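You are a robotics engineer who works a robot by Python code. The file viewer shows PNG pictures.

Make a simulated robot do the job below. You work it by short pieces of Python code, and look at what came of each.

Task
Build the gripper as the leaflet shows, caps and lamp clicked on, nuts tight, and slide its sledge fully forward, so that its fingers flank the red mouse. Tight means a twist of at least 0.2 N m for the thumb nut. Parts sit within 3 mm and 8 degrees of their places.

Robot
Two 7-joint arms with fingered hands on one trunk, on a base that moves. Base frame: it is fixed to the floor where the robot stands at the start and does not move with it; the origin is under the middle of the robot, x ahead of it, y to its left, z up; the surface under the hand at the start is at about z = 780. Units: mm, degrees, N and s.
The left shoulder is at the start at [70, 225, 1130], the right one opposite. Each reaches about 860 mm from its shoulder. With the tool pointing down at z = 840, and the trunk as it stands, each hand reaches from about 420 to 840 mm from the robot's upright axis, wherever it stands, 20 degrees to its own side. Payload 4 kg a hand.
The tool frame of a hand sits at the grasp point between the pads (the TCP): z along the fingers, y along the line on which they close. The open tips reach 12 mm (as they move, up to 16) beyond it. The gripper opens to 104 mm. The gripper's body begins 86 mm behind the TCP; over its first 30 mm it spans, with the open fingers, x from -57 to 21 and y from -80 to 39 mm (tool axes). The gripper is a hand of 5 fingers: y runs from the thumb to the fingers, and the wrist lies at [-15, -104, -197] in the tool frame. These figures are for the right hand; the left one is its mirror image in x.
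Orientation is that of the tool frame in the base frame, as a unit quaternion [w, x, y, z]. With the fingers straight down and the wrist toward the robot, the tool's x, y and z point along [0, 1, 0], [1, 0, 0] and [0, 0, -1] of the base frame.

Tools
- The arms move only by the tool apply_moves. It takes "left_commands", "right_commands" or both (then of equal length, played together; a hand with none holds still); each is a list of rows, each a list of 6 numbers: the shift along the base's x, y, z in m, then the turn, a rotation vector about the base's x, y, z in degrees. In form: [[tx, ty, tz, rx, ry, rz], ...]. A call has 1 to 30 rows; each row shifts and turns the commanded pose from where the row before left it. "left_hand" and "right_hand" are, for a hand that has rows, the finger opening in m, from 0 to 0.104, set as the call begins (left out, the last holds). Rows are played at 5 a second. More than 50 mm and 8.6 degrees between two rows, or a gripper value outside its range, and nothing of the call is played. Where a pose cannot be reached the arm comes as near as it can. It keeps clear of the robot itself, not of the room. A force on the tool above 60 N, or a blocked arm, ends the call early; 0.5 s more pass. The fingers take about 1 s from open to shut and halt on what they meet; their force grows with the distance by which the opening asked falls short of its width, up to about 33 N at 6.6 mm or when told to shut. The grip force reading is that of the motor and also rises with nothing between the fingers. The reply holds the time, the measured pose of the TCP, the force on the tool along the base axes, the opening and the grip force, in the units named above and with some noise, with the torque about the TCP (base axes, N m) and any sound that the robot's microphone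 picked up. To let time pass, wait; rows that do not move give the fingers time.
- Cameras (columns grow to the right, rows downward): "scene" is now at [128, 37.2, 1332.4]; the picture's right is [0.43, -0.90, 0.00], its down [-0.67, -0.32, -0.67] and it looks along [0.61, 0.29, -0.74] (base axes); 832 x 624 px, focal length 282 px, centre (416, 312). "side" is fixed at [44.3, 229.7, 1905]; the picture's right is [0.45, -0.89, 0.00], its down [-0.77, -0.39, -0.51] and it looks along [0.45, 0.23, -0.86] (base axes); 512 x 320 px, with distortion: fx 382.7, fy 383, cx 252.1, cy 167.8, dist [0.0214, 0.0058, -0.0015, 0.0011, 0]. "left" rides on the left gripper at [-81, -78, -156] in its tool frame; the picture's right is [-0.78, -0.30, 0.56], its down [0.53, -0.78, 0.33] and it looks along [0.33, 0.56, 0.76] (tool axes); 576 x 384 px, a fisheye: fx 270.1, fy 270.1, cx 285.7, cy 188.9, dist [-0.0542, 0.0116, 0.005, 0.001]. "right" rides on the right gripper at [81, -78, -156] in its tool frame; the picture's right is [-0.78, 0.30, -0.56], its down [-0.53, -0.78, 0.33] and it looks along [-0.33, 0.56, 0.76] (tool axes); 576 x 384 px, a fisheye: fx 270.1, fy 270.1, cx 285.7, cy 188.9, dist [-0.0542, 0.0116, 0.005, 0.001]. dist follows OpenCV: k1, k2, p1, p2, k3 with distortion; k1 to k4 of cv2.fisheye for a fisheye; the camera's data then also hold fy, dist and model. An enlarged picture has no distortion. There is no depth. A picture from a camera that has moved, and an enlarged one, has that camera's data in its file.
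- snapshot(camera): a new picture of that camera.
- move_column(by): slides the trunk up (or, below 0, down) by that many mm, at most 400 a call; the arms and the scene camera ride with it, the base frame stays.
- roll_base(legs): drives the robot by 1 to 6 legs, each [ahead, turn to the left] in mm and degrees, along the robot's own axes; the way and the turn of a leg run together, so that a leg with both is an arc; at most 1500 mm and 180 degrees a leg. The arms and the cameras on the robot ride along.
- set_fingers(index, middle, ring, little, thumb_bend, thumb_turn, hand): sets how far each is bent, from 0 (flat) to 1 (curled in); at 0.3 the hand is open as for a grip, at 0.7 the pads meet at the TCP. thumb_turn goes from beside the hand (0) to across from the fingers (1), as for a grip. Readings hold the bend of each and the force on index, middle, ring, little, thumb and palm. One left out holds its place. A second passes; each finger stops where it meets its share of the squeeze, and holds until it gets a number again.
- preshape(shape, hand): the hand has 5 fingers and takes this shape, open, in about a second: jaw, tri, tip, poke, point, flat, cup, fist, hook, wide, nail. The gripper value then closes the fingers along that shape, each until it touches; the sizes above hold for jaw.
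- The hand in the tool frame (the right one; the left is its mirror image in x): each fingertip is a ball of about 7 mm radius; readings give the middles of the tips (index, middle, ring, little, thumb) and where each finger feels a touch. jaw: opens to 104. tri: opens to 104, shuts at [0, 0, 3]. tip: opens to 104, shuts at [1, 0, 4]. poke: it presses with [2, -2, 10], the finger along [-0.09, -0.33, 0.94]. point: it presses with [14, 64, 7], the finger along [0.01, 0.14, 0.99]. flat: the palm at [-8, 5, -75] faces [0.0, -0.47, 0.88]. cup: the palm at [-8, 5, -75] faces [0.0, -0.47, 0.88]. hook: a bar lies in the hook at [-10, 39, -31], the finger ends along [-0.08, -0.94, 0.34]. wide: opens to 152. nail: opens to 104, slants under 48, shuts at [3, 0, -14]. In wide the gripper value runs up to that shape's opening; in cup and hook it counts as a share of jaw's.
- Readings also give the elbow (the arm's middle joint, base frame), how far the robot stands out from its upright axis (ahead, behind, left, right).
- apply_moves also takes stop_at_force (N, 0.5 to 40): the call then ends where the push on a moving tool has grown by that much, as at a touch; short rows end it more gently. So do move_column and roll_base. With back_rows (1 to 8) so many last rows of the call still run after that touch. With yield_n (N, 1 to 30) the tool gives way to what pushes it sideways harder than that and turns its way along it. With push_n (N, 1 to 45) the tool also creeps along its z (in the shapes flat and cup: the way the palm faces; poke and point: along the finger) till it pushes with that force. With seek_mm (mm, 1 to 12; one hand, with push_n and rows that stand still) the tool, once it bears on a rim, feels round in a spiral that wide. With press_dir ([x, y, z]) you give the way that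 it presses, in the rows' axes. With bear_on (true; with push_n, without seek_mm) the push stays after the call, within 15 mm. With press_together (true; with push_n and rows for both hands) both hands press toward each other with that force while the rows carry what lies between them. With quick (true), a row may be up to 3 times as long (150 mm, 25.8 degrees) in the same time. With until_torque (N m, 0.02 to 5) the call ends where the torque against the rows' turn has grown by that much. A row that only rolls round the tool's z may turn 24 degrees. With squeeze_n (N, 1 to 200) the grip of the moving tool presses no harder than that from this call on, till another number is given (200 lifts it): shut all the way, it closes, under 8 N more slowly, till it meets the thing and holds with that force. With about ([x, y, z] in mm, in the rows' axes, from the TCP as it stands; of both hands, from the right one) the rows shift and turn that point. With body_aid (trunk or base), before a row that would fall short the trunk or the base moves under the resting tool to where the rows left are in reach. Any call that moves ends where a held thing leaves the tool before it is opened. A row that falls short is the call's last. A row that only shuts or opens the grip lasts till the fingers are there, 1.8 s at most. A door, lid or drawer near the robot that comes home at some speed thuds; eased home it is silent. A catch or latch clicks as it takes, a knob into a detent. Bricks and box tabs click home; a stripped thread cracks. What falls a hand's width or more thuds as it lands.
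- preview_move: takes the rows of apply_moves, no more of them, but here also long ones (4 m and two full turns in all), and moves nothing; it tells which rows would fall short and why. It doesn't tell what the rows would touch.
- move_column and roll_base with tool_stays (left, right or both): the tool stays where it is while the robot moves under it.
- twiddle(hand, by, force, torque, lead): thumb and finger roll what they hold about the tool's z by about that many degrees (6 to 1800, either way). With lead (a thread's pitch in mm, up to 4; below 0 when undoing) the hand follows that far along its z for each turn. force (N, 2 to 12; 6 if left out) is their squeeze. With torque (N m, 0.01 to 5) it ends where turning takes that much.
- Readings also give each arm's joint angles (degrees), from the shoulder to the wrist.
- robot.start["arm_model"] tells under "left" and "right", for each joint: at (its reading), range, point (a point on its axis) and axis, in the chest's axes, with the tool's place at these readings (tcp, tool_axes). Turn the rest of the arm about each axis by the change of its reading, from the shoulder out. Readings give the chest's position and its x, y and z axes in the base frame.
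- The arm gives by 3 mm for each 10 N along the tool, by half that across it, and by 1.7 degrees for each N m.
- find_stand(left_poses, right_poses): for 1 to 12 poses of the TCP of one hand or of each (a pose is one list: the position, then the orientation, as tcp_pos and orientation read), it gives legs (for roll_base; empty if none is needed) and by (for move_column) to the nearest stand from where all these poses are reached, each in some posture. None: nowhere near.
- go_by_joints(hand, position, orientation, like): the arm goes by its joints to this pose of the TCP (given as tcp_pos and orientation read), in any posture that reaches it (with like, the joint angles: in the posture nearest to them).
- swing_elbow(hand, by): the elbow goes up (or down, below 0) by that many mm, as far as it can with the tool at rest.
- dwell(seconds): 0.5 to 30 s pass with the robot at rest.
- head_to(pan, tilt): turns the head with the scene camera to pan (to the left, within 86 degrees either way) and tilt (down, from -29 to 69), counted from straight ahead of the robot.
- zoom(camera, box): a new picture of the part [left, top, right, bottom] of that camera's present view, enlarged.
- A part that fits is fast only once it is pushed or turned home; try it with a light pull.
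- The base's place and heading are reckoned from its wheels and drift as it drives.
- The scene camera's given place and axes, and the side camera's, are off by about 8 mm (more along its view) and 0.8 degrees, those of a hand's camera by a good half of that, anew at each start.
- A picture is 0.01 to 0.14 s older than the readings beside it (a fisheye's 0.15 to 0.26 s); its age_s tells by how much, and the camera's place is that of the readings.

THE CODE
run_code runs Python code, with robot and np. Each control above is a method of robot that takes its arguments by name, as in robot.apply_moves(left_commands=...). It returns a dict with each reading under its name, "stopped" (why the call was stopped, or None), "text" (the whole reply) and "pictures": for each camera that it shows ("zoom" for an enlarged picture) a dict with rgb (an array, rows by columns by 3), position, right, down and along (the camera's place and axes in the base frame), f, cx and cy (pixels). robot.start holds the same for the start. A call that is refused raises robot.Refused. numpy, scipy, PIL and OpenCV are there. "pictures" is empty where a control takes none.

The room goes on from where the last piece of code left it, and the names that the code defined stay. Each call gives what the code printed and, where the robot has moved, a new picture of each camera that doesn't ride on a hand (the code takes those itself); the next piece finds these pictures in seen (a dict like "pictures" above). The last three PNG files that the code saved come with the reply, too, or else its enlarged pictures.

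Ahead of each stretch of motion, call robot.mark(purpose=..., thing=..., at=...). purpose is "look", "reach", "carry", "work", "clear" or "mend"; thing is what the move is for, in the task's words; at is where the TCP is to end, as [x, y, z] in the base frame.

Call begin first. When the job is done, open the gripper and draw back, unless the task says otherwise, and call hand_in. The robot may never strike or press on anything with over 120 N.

Request:
begin()

```text
The code runs in /workdir/runs/start0.
time: 0.0
left_tcp_pos: [374.9, 379.9, 1057.8]
left_orientation: [0.001, 0.707, 0.707, 0.0]
left_contact_force: [0.4, 0.1, -0.3]
left_ft_torque: [0.02, 0.01, -0.02]
left_gripper_width: 104.0
left_grasp_force: 0.0
left_shape: jaw
left_bend: [0.3, 0.3, 0.3, 0.3, 0.3, 0.97]
left_finger forces: [0.1, 0.0, 0.0, 0.0, 0.0, 0.0]
left_fingertips: [[-6.7, 57.7, 2.6], [10.8, 58.7, 3.6], [27.6, 60.6, -0.4], [42.2, 56.9, -19.0], [0.0, -58.9, 1.6]]
left_joint angles: [7.0, 72.1, 34.5, 133.2, 80.8, -102.9, 32.6]
left_elbow: [97.4, 542.9, 1040.8]
right_tcp_pos: [559.8, -44.8, 1096.7]
right_orientation: [0.0, 0.707, 0.707, 0.0]
right_contact_force: [0.6, 0.1, 0.5]
right_ft_torque: [-0.02, -0.02, 0.0]
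right_gripper_width: 103.7
right_grasp_force: 0.0
right_shape: jaw
right_bend: [0.3, 0.3, 0.3, 0.3, 0.3, 0.97]
right_finger forces: [0.1, 0.0, 0.1, 0.0, 0.0, 0.1]
right_fingertips: [[6.2, 58.5, 3.8], [-10.8, 59.3, 4.9], [-28.1, 58.9, 0.3], [-43.5, 57.5, -18.3], [0.1, -58.9, 1.6]]
right_joint angles: [96.5, 22.7, -68.8, 98.1, -117.0, 101.2, -112.6]
right_elbow: [380.2, -336.1, 1170.0]
trunk travel left (down, up): [-625.0, 315.0]
robot x, y, heading: [-1.2, -0.1, -0.0]
stands out: [636.0, 270.0, 618.0, 406.0]
chest position: [0.3, 0.6, 1130.0]
chest axes: [[1.0, 0.0, -0.0002], [0.0, 1.0, -0.0001], [0.0002, 0.0001, 1.0]]
head pan, tilt: [25.5, 47.7]
at 0 s; pictures: scene, side
```

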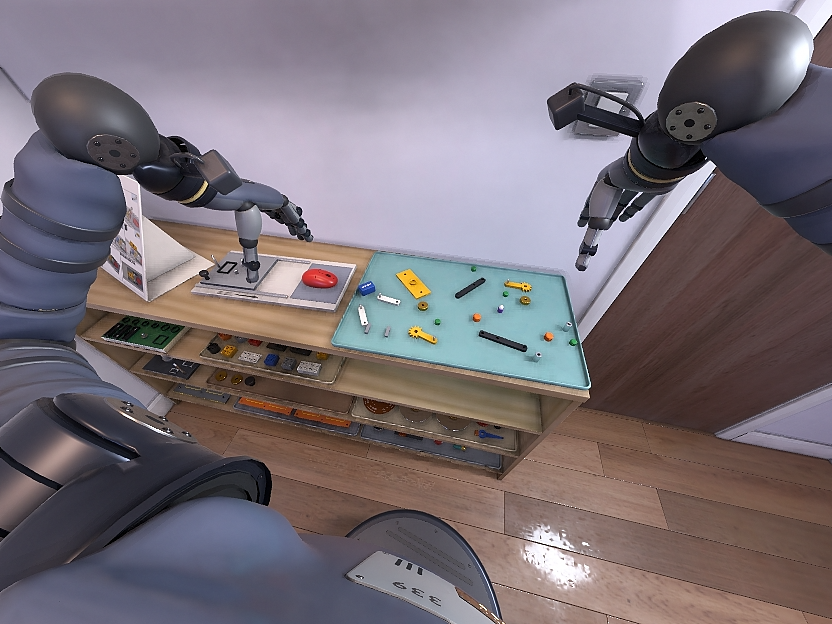

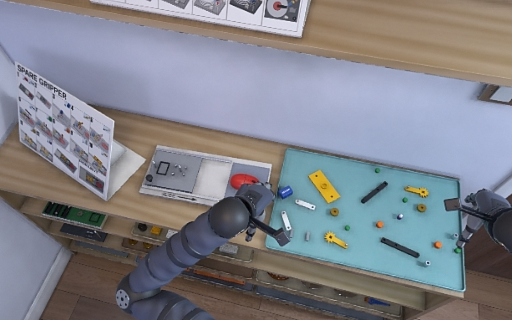

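```python
from PIL import Image
import cv2, os
def sv(p,name):
    Image.fromarray(p['rgb']).save(name)
r=robot.zoom(camera='side',box=[5,50,135,210]); sv(r['pictures']['zoom'],'a.png'); print(r['text'])
r=robot.zoom(camera='side',box=[90,0,320,50]); sv(r['pictures']['zoom'],'b.png')
r=robot.zoom(camera='scene',box=[330,240,600,400]); sv(r['pictures']['zoom'],'c.png')
print(robot.start.keys()); print(robot.start['arm_model'])
```

```text
2.01 times; it has an f, cx and cy of its own
dict_keys(['stopped', 'text', 'time', 'left_tcp_pos', 'left_orientation', 'left_contact_force', 'left_ft_torque', 'left_gripper_width', 'left_grasp_force', 'left_shape', 'left_bend', 'left_finger forces', 'left_fingertips', 'left_joint angles', 'left_elbow', 'right_tcp_pos', 'right_orientation', 'right_contact_force', 'right_ft_torque', 'right_gripper_width', 'right_grasp_force', 'right_shape', 'right_bend', 'right_finger forces', 'right_fingertips', 'right_joint angles', 'right_elbow', 'trunk travel left (down, up)', 'robot x, y, heading', 'stands out', 'chest position', 'chest axes', 'head pan, tilt', 'pictures', 'arm_model'])
{'left': {'at': [7.04, 72.13, 34.54, 133.24, 80.84, -102.88, 32.6], 'range': [[-66.0, 170.0], [-23.0, 147.0], [-147.0, 147.0], [2.0, 144.0], [-164.0, 164.0], [-115.0, 115.0], [-172.0, 172.0]], 'point': [[69.8, 154.8, 0.1], [69.8, 224.8, 0.1], [73.5, 319.1, -30.0], [97.3, 542.4, -87.6], [159.9, 506.5, -16.6], [269.8, 395.8, 125.1], [302.9, 395.8, 81.2]], 'axis': [[0.0, -1.0, -0.0001], [0.9924, 0.0, 0.1227], [-0.0376, -0.9518, 0.3043], [0.6588, -0.2526, -0.7086], [-0.5216, 0.5254, -0.6722], [-0.4303, -0.8424, -0.3245], [-0.6019, -0.0001, 0.7986]], 'slides': [False, False, False, False, False, False, False], 'tcp': [374.3, 380.8, -72.1], 'tool_axes': [[0.0, 1.0, 0.0002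], [1.0, 0.0, 0.0001], [0.0001, 0.0002, -1.0]]}, 'right': {'at': [96.47, 22.72, -68.78, 98.09, -117.03, 101.16, -112.62], 'range': [[-66.0, 170.0], [-23.0, 147.0], [-147.0, 147.0], [2.0, 144.0], [-164.0, 164.0], [-115.0, 115.0], [-172.0, 172.0]], 'point': [[69.8, -155.2, 0.1], [69.8, -225.2, 0.0], [160.6, -263.4, 10.3], [378.6, -335.4, 42.4], [416.0, -250.8, 83.4], [454.9, -59.9, 163.9], [488.0, -59.9, 120.0]], 'axis': [[0.0, -1.0, -0.0001], [0.1128, 0.0001, -0.9936], [0.9165, -0.3863, 0.104], [-0.2441, -0.3341, 0.9104], [0.1848, 0.9056, 0.3818], [-0.7371, 0.3847, -0.5556], [0.602, 0.0001, -0.7985]], 'slides': [False, False, False, False, False, False, False], 'tcp': [559.4, -44.9, -33.3], 'tool_axes': [[0.0, 1.0, 0.0001], [1.0, 0.0, 0.0002], [0.0002, 0.0001, -1.0]]}}
at 0 s; pictures: a.png, b.png, c.png
```

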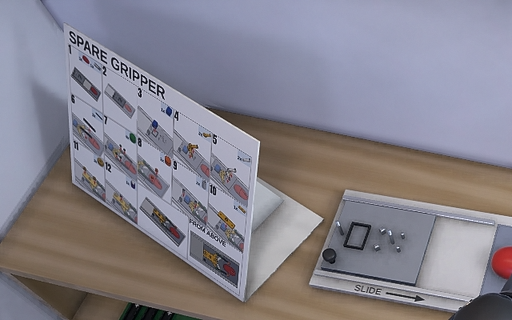

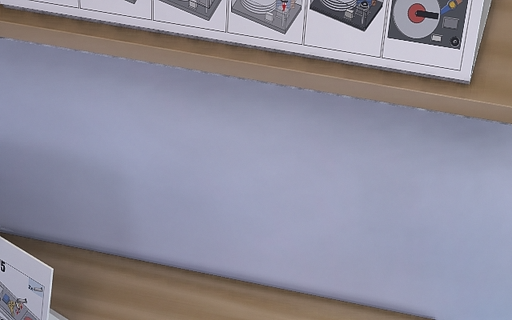

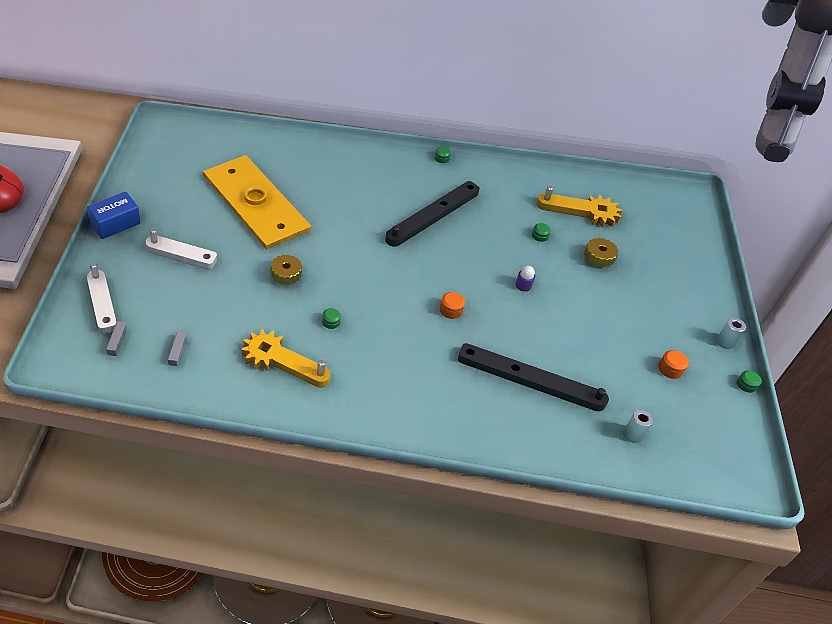

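```python
def zm(cam,box,name,scale=1):
    r=robot.zoom(camera=cam,box=[float(b) for b in box]); p=r['pictures']['zoom']
    im=Image.fromarray(p['rgb'])
    if scale!=1: im=im.resize((int(im.width*scale),int(im.height*scale)),Image.LANCZOS)
    im.save(name); print(name,r['text'],p['f']); return p
pa=zm('side',[10,60,95,113],'a.png',2)
pb=zm('side',[40,100,125,153],'b.png',2)
pc=zm('side',[35,145,120,198],'c.png',2)
```

```text
a.png 6.04 times; it has an f, cx and cy of its own 2313.3
b.png 6.04 times; it has an f, cx and cy of its own 2313.3
c.png 6.05 times; it has an f, cx and cy of its own 2317.0
at 0 s; pictures: a.png, b.png, c.png
```

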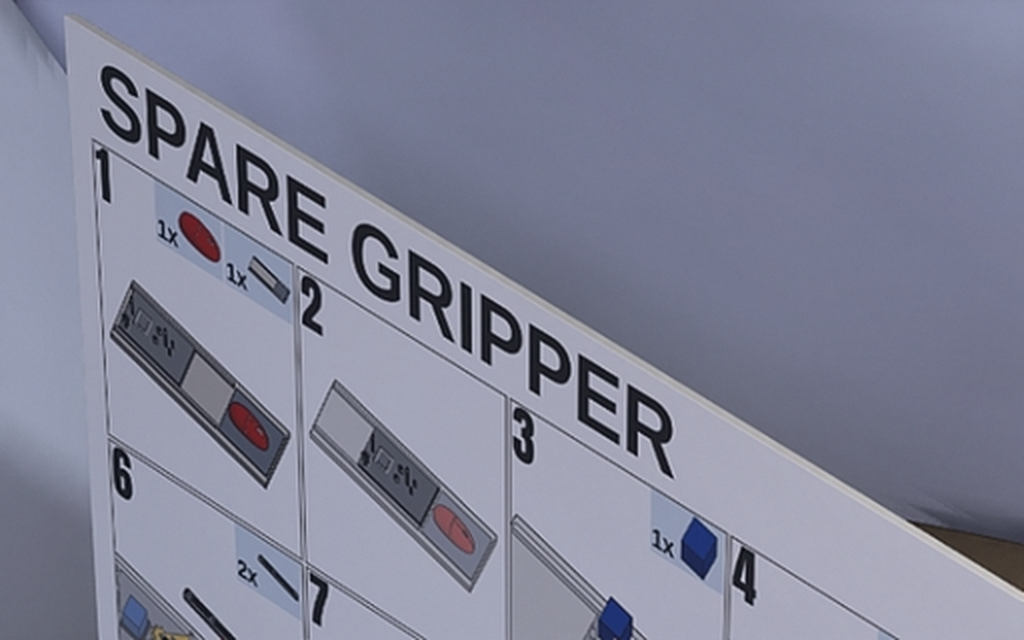

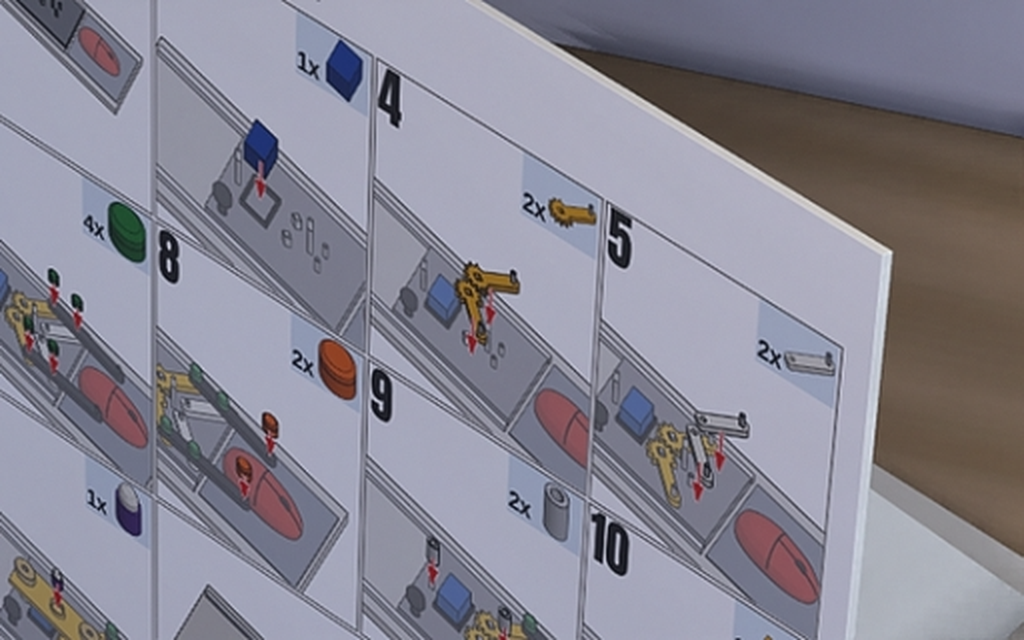

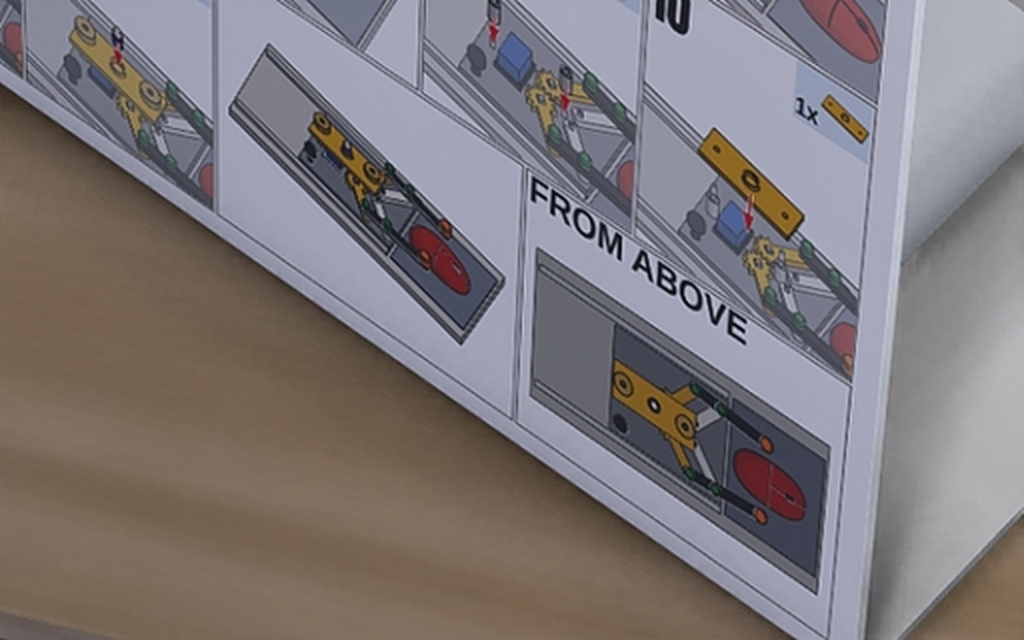

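```python
def K(p):
    return np.array([[p['f'],0,p['cx']],[0,p.get('fy',p['f']),p['cy']],[0,0,1.]])
def Rc(p): return np.array([p['right'],p['down'],p['along']],float)
def ray(p,u,v):
    pt=np.array([[[u,v]]],float)
    if 'dist' in p and p['dist'] is not None:
        if 'fish' in str(p.get('model','')): n=cv2.fisheye.undistortPoints(pt,K(p),np.array(p['dist'],float))[0,0]
        else: n=cv2.undistortPoints(pt,K(p),np.array(p['dist'],float))[0,0]
    else: n=np.array([(u-p['cx'])/p['f'],(v-p['cy'])/p.get('fy',p['f'])])
    d=Rc(p).T@np.array([n[0],n[1],1.]); return d/np.linalg.norm(d)
def onz(p,u,v,z):
    d=ray(p,u,v); o=np.array(p['position'],float); return o+d*(z-o[2])/d[2]
def proj(p,X):
    X=np.atleast_2d(np.array(X,float)); c=(X-np.array(p['position'],float))@Rc(p).T
    if 'dist' in p and p['dist'] is not None:
        if 'fish' in str(p.get('model','')): return cv2.fisheye.projectPoints(c.reshape(-1,1,3),np.zeros(3),np.zeros(3),K(p),np.array(p['dist'],float))[0].reshape(-1,2)
        return cv2.projectPoints(c,np.zeros(3),np.zeros(3),K(p),np.array(p['dist'],float))[0].reshape(-1,2)
    return np.c_[p['cx']+p['f']*c[:,0]/c[:,2],p['cy']+p.get('fy',p['f'])*c[:,1]/c[:,2]]
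def tri(obs):
    A=np.zeros((3,3)); b=np.zeros(3)
    for p,u,v in obs:
        d=ray(p,u,v); M=np.eye(3)-np.outer(d,d); A+=M; b+=M@np.array(p['position'],float)
    X=np.linalg.solve(A,b)
    return X,[float(np.linalg.norm(np.cross(X-np.array(p['position']),ray(p,u,v)))) for p,u,v in obs]
for k,v in pa.items():
    if k!='rgb': print(k,v)
S0=robot.start['pictures']
for k,v in S0['side'].items():
    if k!='rgb': print(k,v)
for k,v in S0['scene'].items():
    if k!='rgb': print(k,v)
# leaflet corners: rays
TL=ray(pa,65/2,14/2); TR=ray(pb,889/2,252/2)
pd_=zm('side',[0,110,85,163],'d.png',2); pe=zm('side',[55,160,140,213],'e.png',2)
```

```text
position [  44.3  229.7 1905. ]
right [ 0.4543 -0.8909  0.    ]
down [-0.7669 -0.3911 -0.5088]
along [ 0.4532  0.2311 -0.8609]
f 2313.3
cx 1454.0
cy 646.5
age_s 0.095
position [  44.3  229.7 1905. ]
right [ 0.4543 -0.8909  0.    ]
down [-0.7669 -0.3911 -0.5088]
along [ 0.4532  0.2311 -0.8609]
f 382.7
cx 252.1
cy 167.8
fy 383.0
dist [ 0.0214  0.0058 -0.0015  0.0011  0.    ]
model radial
age_s 0.095
position [ 128.    37.2 1332.4]
right [ 4.299e-01 -9.029e-01  1.000e-04]
down [-0.6682 -0.3182 -0.6725]
along [ 0.6072  0.2891 -0.7401]
f 281.8
cx 416.0
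cy 312.0
age_s 0.018
d.png 6.05 times; it has an f, cx and cy of its own 2317.0
e.png 6.04 times; it has an f, cx and cy of its own 2313.3
at 0 s; pictures: d.png, e.png
```

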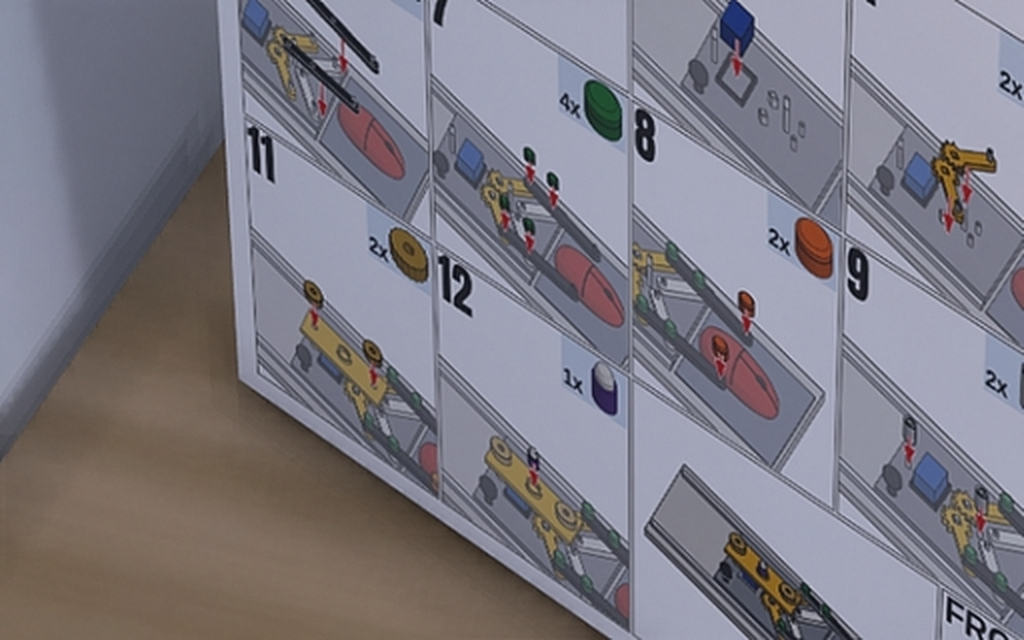

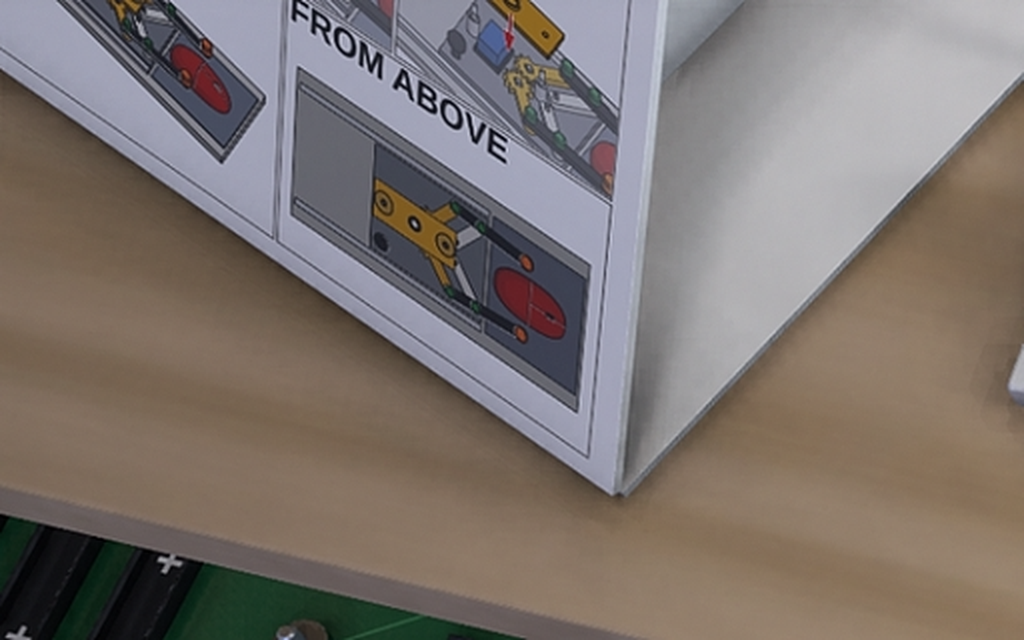

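```python
BL=onz(pd_,240/2,380/2,780); BR=onz(pe,616/2,493/2,780)
print(BL,BR,np.linalg.norm(BR-BL))
o=np.array(pa['position'])
# top corners: find depth so that it is a rectangle
from scipy.optimize import least_squares
def f(s):
    a=o+TL*s[0]; b=o+TR*s[1]
    return np.r_[(b-a)-(BR-BL), (a-BL)@(BR-BL)/300]
s=least_squares(f,[900,900]); A=o+TL*s.x[0]; B=o+TR*s.x[1]; print(A,B,s.fun, np.linalg.norm(A-BL))
def tiles(cam,box,w,h,step=0.8):
    out=[]
    xs=np.arange(box[0],box[2],w*step); ys=np.arange(box[1],box[3],h*step)
    for y in ys:
        for x in xs:
            try: out.append(robot.zoom(camera=cam,box=[float(x),float(y),float(x+w),float(y+h)])['pictures']['zoom'])
            except Exception as e: print(e)
    return out
def mosaic(ts,O,U,V,W,H):
    uu,vv=np.meshgrid((np.arange(W)+.5)/W,(np.arange(H)+.5)/H)
    X=O+uu.reshape(-1,1)*U+vv.reshape(-1,1)*V
    acc=np.zeros((H,W,3)); wt=np.zeros((H,W))
    for p in ts:
        q=proj(p,X).reshape(H,W,2).astype(np.float32); h,w=p['rgb'].shape[:2]
        m=np.clip(np.minimum(np.minimum(q[...,0],w-1-q[...,0]),np.minimum(q[...,1],h-1-q[...,1])),0,20)
        im=cv2.remap(p['rgb'],q[...,0],q[...,1],cv2.INTER_CUBIC)
        acc+=im*m[...,None]; wt+=m
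    return (acc/np.maximum(wt,1e-6)[...,None]).astype(np.uint8)
LT=tiles('side',[5,55,100,190],80,50,0.5)
M=mosaic(LT,A,B-A,BL-A,2400,int(2400*np.linalg.norm(A-BL)/np.linalg.norm(B-A)))
print(M.shape)
H,W=M.shape[:2]
Image.fromarray(M).resize((1400,int(1400*H/W)),Image.LANCZOS).save('a.png')
```

```text
[ 359.28714834 1311.53703491  780.        ] [310.73958934 896.14451224 780.        ] 418.21981466154557
[ 507.73173263 1294.11468255 1040.36953358] [ 459.08741588  878.35508187 1040.04784999] [-0.09675775 -0.36707801 -0.32168359  0.10164228] 300.21929815649594
(1721, 2400, 3)
at 0 s; pictures: a.png
```

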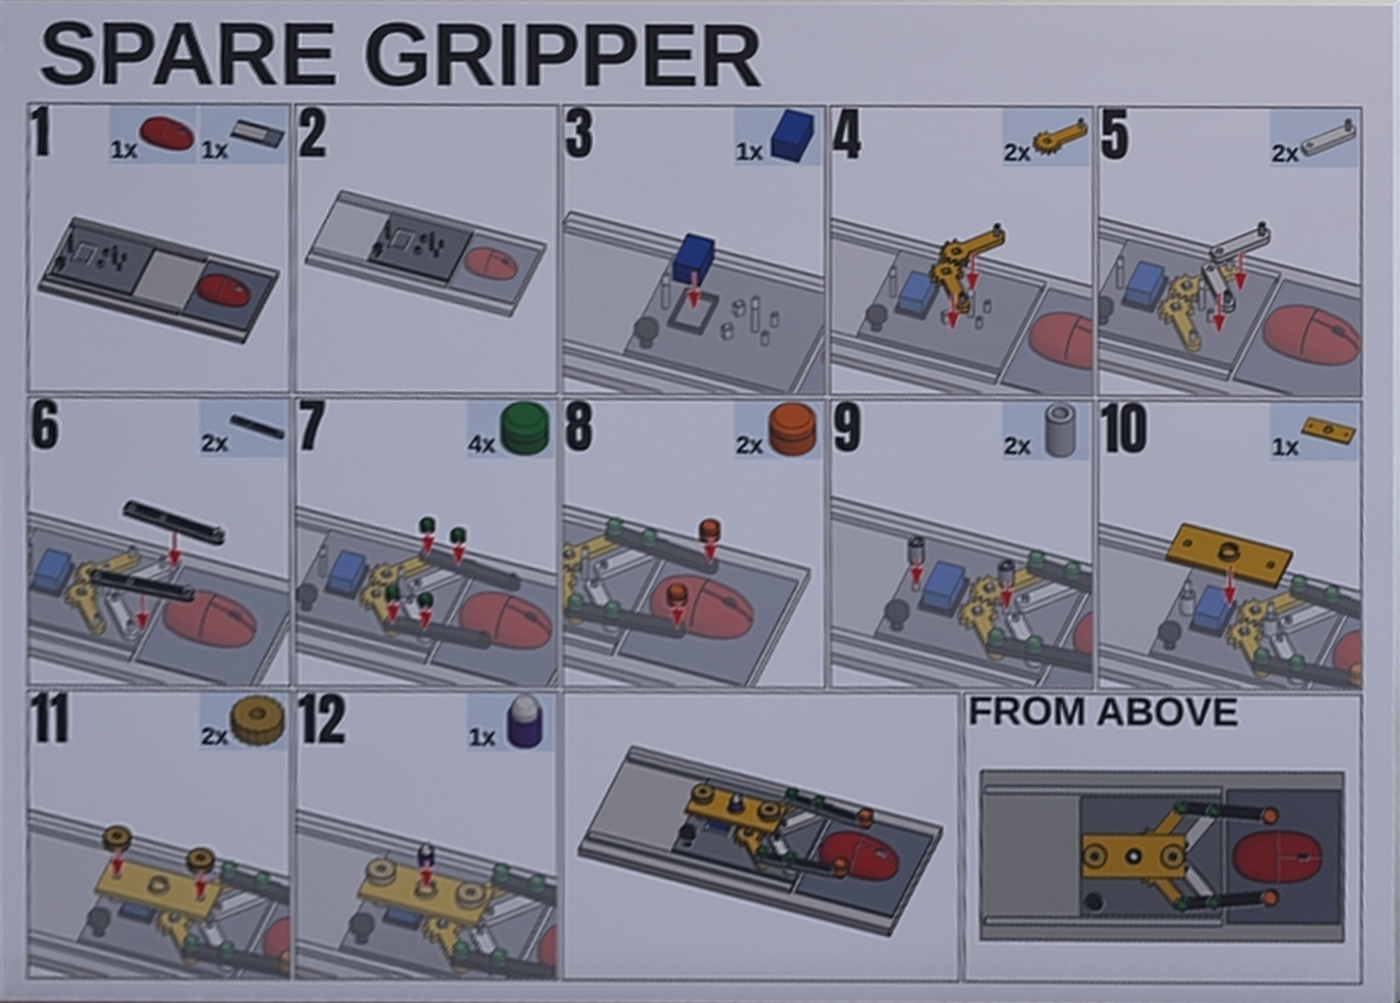

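```python
s=2400/1400
def crop(b,name,k=2.5):
    im=Image.fromarray(M).crop([int(x*s) for x in b]); im.resize((int(im.width*k),int(im.height*k)),Image.LANCZOS).save(name)
crop([960,690,1365,985],'a.png',2)
crop([560,180,1365,395],'b.png',1.3)
crop([25,470,830,690],'c.png',1.3)
```

```text
at 0 s; pictures: a.png, b.png, c.png
```

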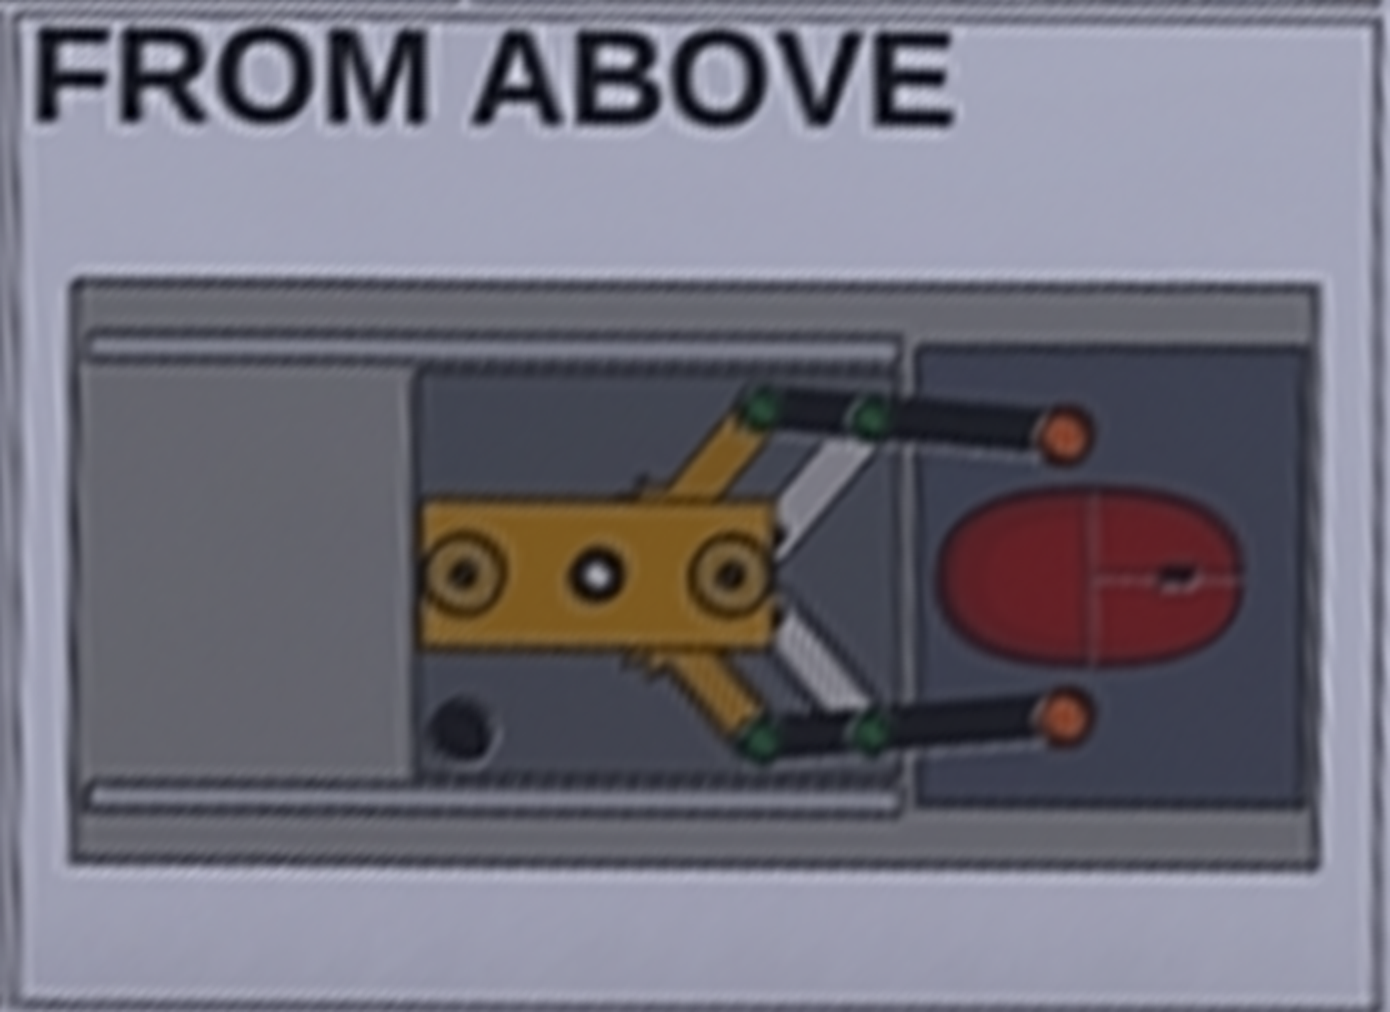

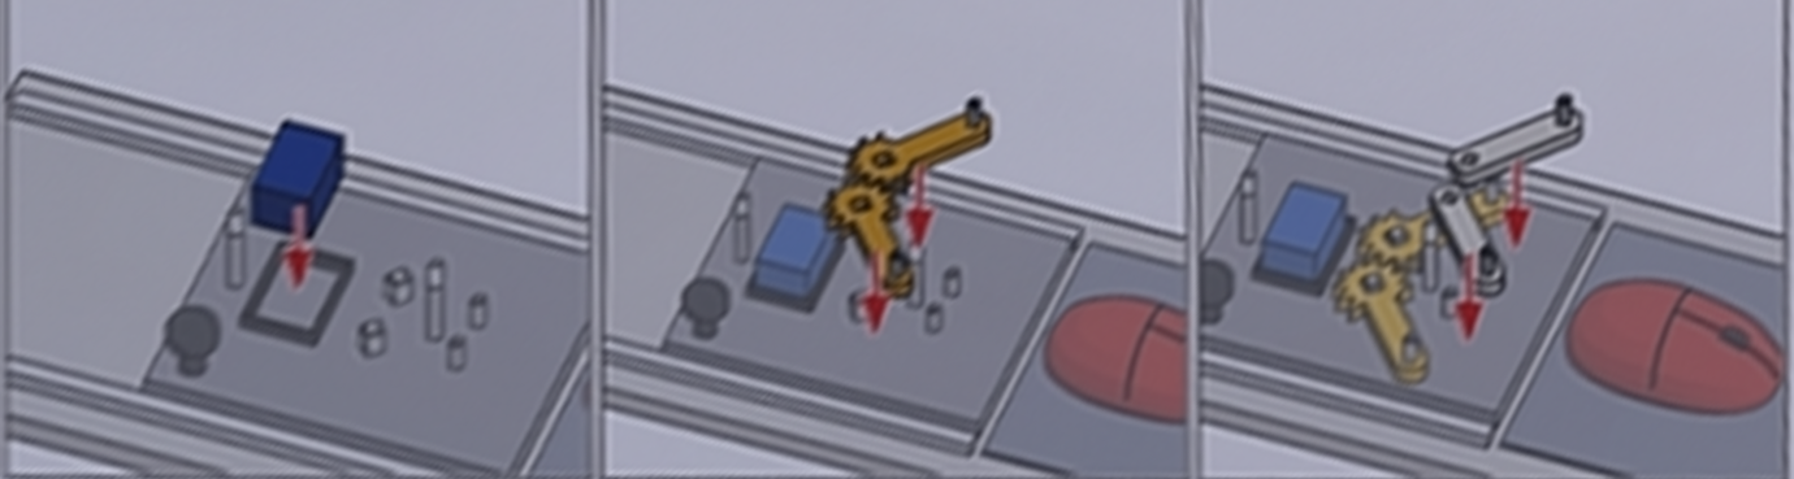

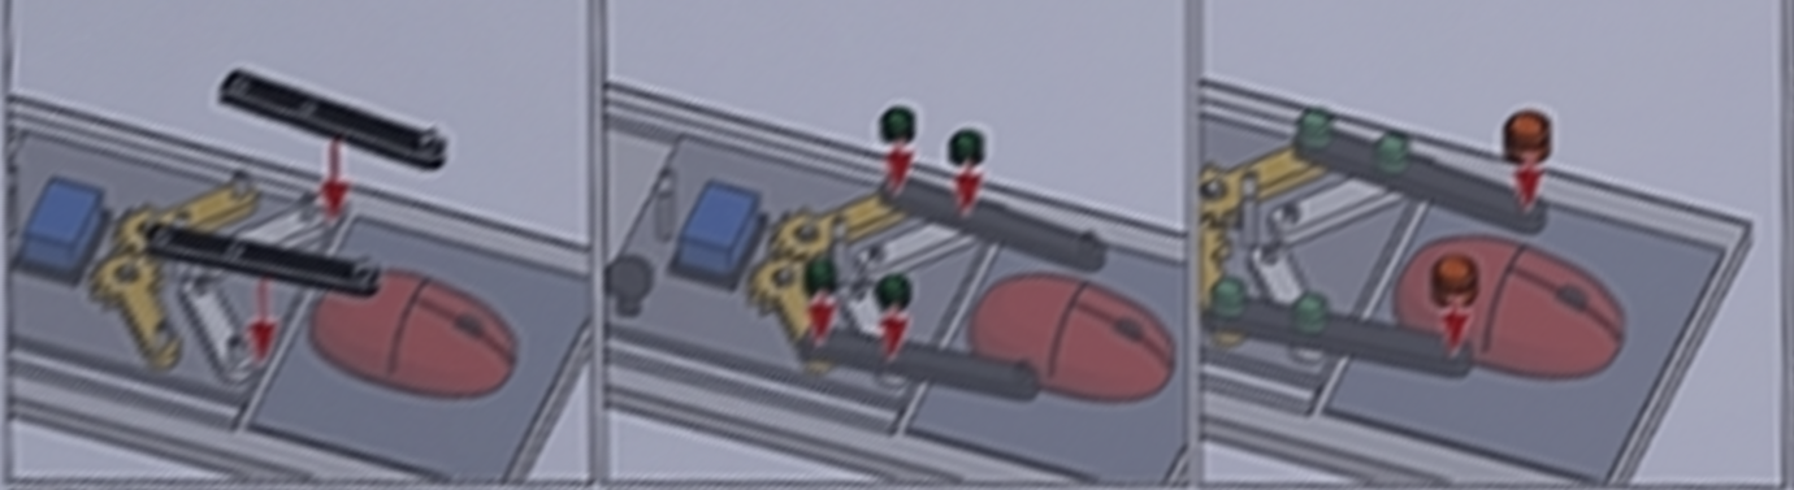

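```python
z1=zm('side',[135,140,220,193],'a.png',2.5)
z2=zm('scene',[180,225,319,329],'b.png',1.5)
z3=zm('side',[190,145,285,205],'c.png',2.5)
```

```text
a.png 6.03 times; it has an f, cx and cy of its own 2308.7
b.png 5.99 times; it has an f, cx and cy of its own 1686.6
c.png 5.34 times; it has an f, cx and cy of its own 2043.0
at 0 s; pictures: a.png, b.png, c.png
```

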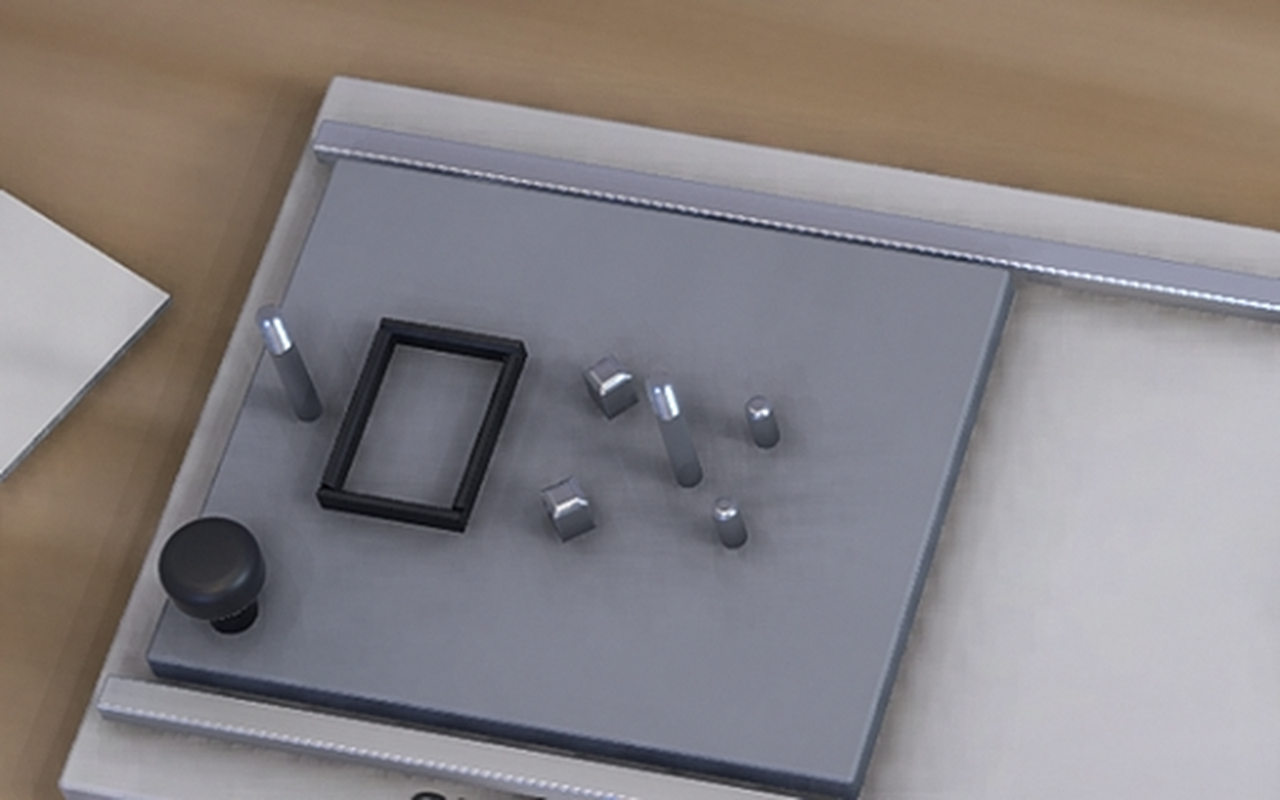

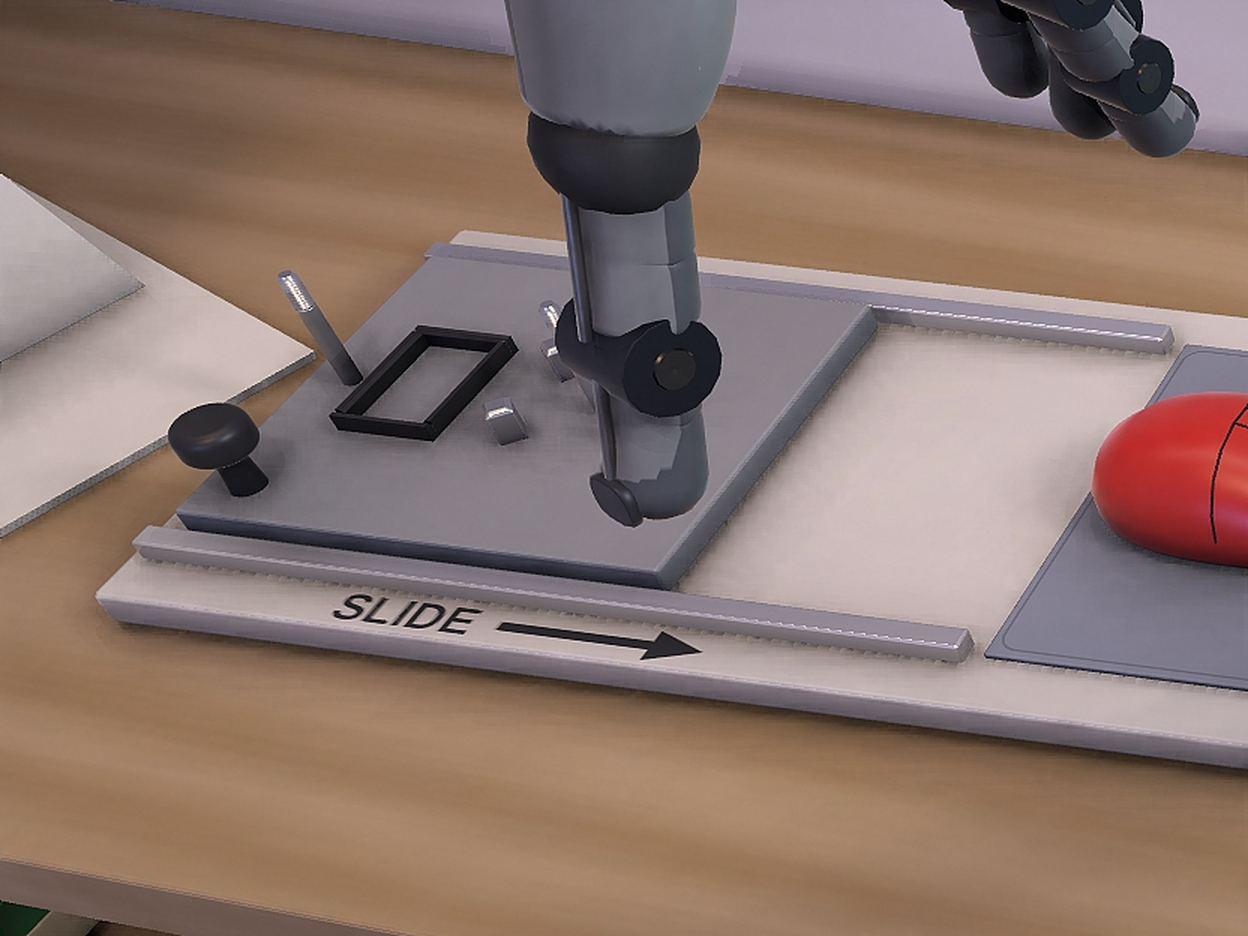

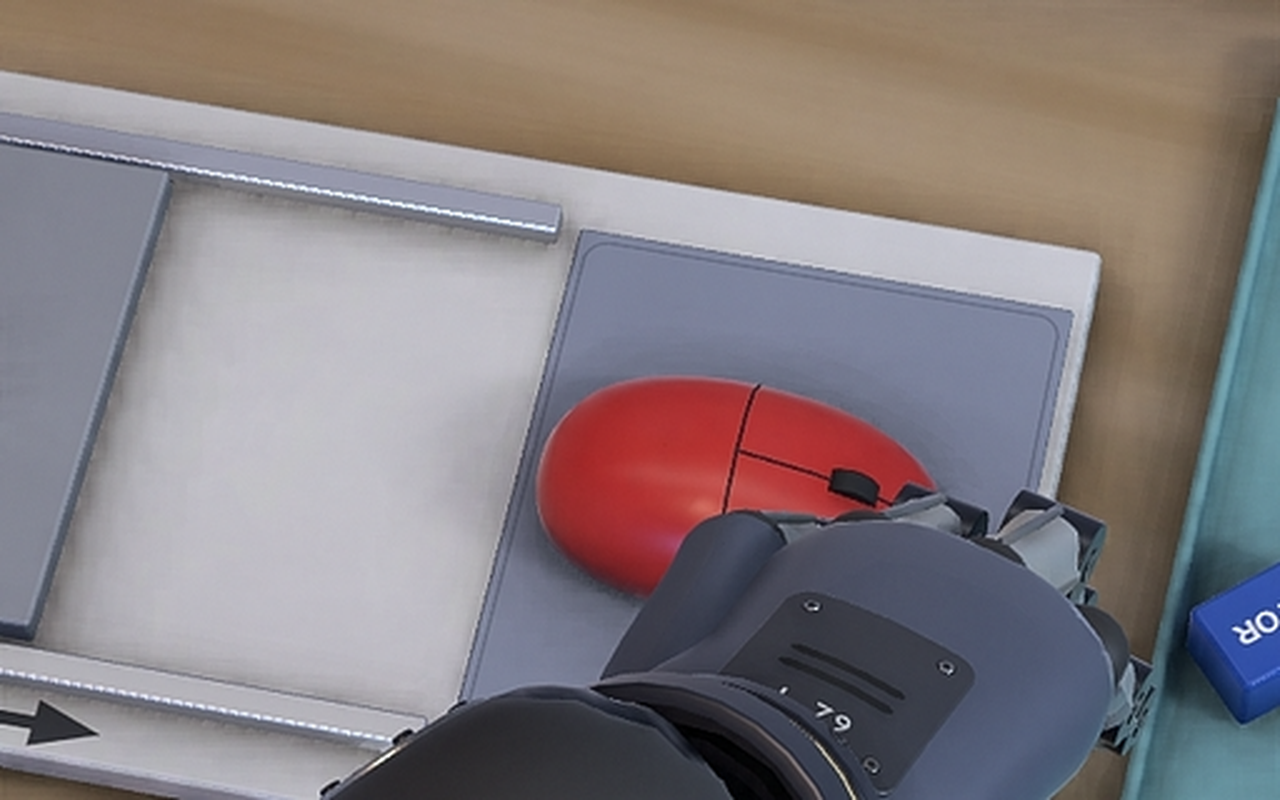

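```python
TS=tiles('side',[125,135,440,280],85,53,0.75)
TC=tiles('scene',[180,225,560,380],139,104,0.75)
def ortho(ts,x0,x1,y0,y1,z,s=1.0,name=None,grid=50):
    # picture: up = +x, left = +y
    W=int((y1-y0)*s); H=int((x1-x0)*s)
    im=mosaic(ts,np.array([x1,y1,z],float),np.array([0,y0-y1,0.]),np.array([x0-x1,0,0.]),W,H).copy()
    if grid:
        for x in np.arange(np.ceil(x0/grid)*grid,x1,grid):
            v=int((x1-x)*s); cv2.line(im,(0,v),(12,v),(255,255,0),1); cv2.putText(im,str(int(x)),(14,v+4),0,0.4,(255,255,0),1)
        for y in np.arange(np.ceil(y0/grid)*grid,y1,grid):
            u=int((y1-y)*s); cv2.line(im,(u,0),(u,12),(255,255,0),1); cv2.putText(im,str(int(y)),(u-12,24),0,0.4,(255,255,0),1)
            for x in np.arange(np.ceil(x0/grid)*grid,x1,grid):
                cv2.circle(im,(u,int((x1-x)*s)),1,(255,0,255),-1)
    if name: Image.fromarray(im).save(name)
    return im
_=ortho(TS,250,900,-250,1000,782,1.3,'a.png'); _=ortho(TC,250,900,-250,1000,782,1.3,'b.png')
```

```text
at 0 s; pictures: a.png, b.png
```

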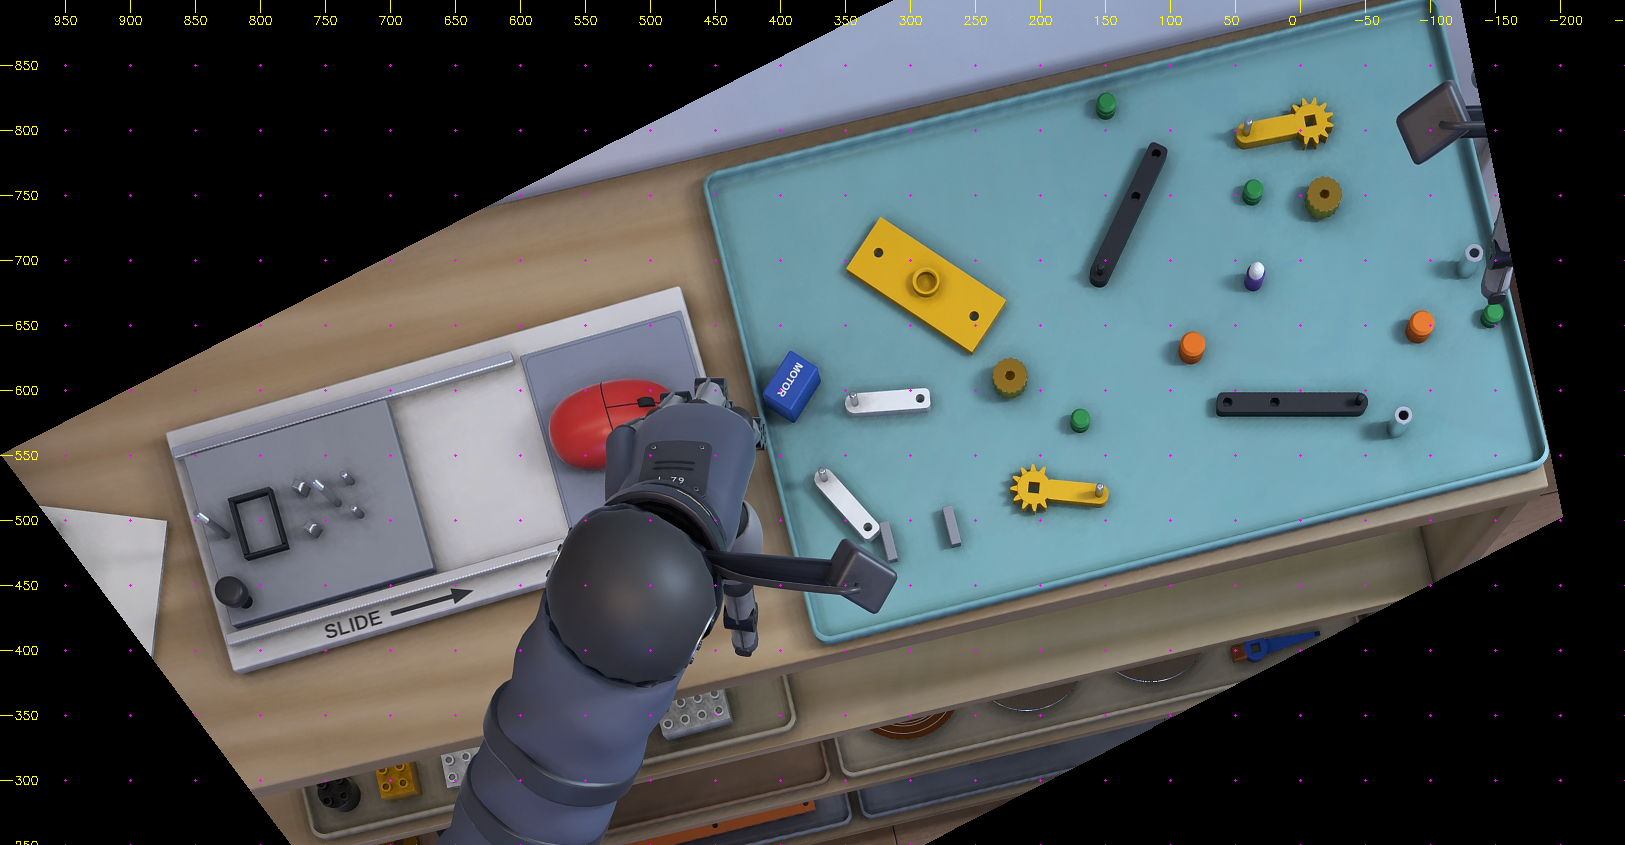

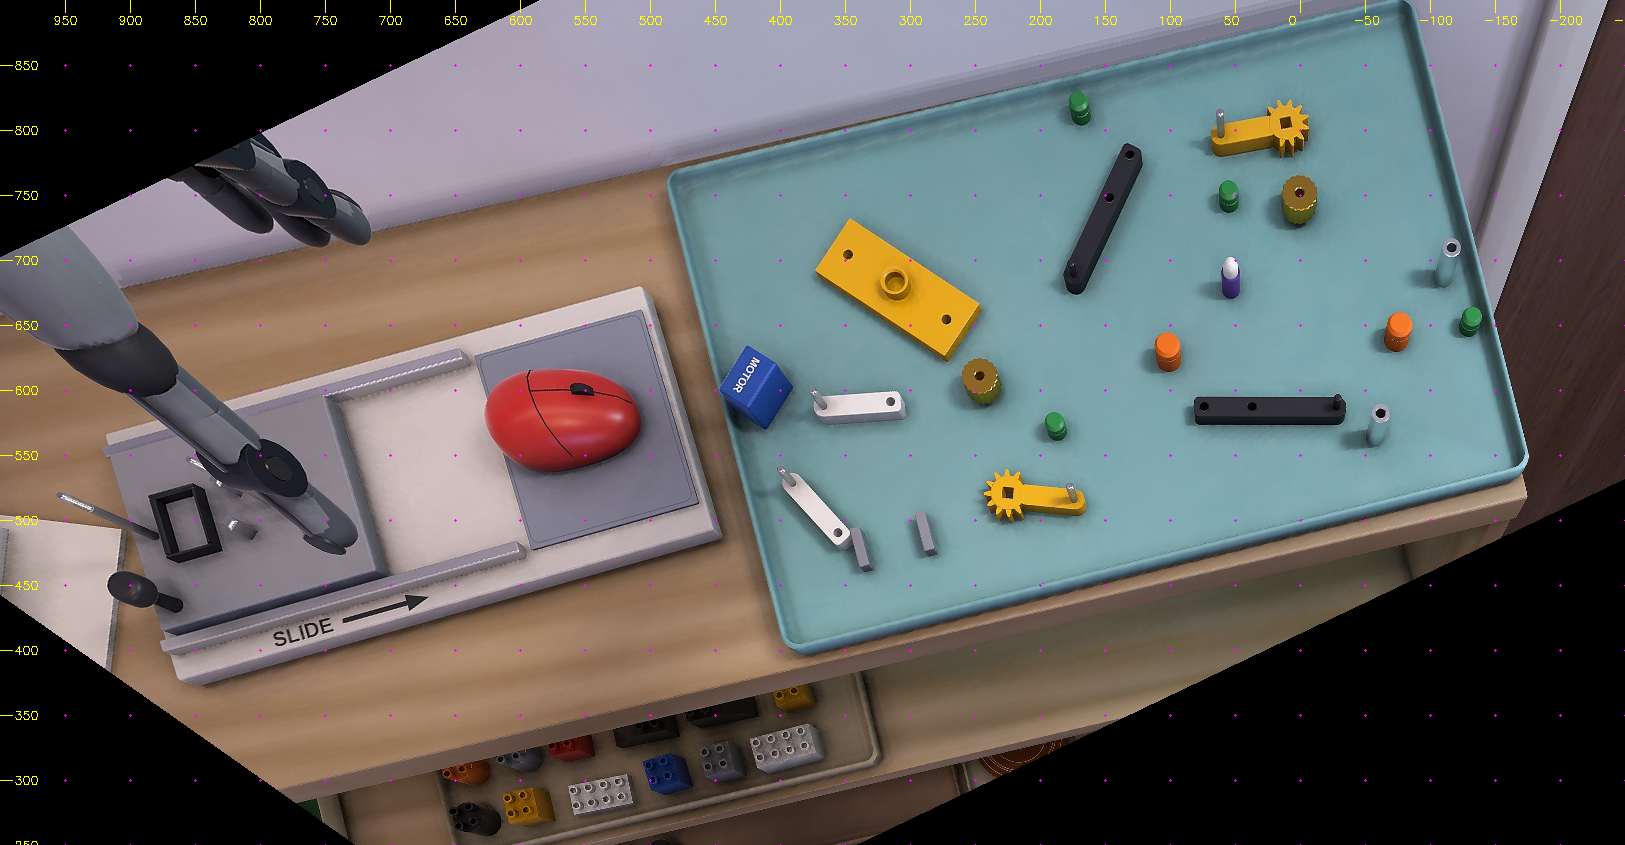

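```python
z1=zm('scene',[345,260,445,335],'a.png',1.5)
z2=zm('scene',[460,255,560,330],'b.png',1.5)
z3=zm('scene',[470,300,590,390],'c.png',1.5)
```

```text
a.png 8.32 times; it has an f, cx and cy of its own 2344.3
b.png 8.32 times; it has an f, cx and cy of its own 2344.3
c.png 6.93 times; it has an f, cx and cy of its own 1953.6
at 0 s; pictures: a.png, b.png, c.png
```

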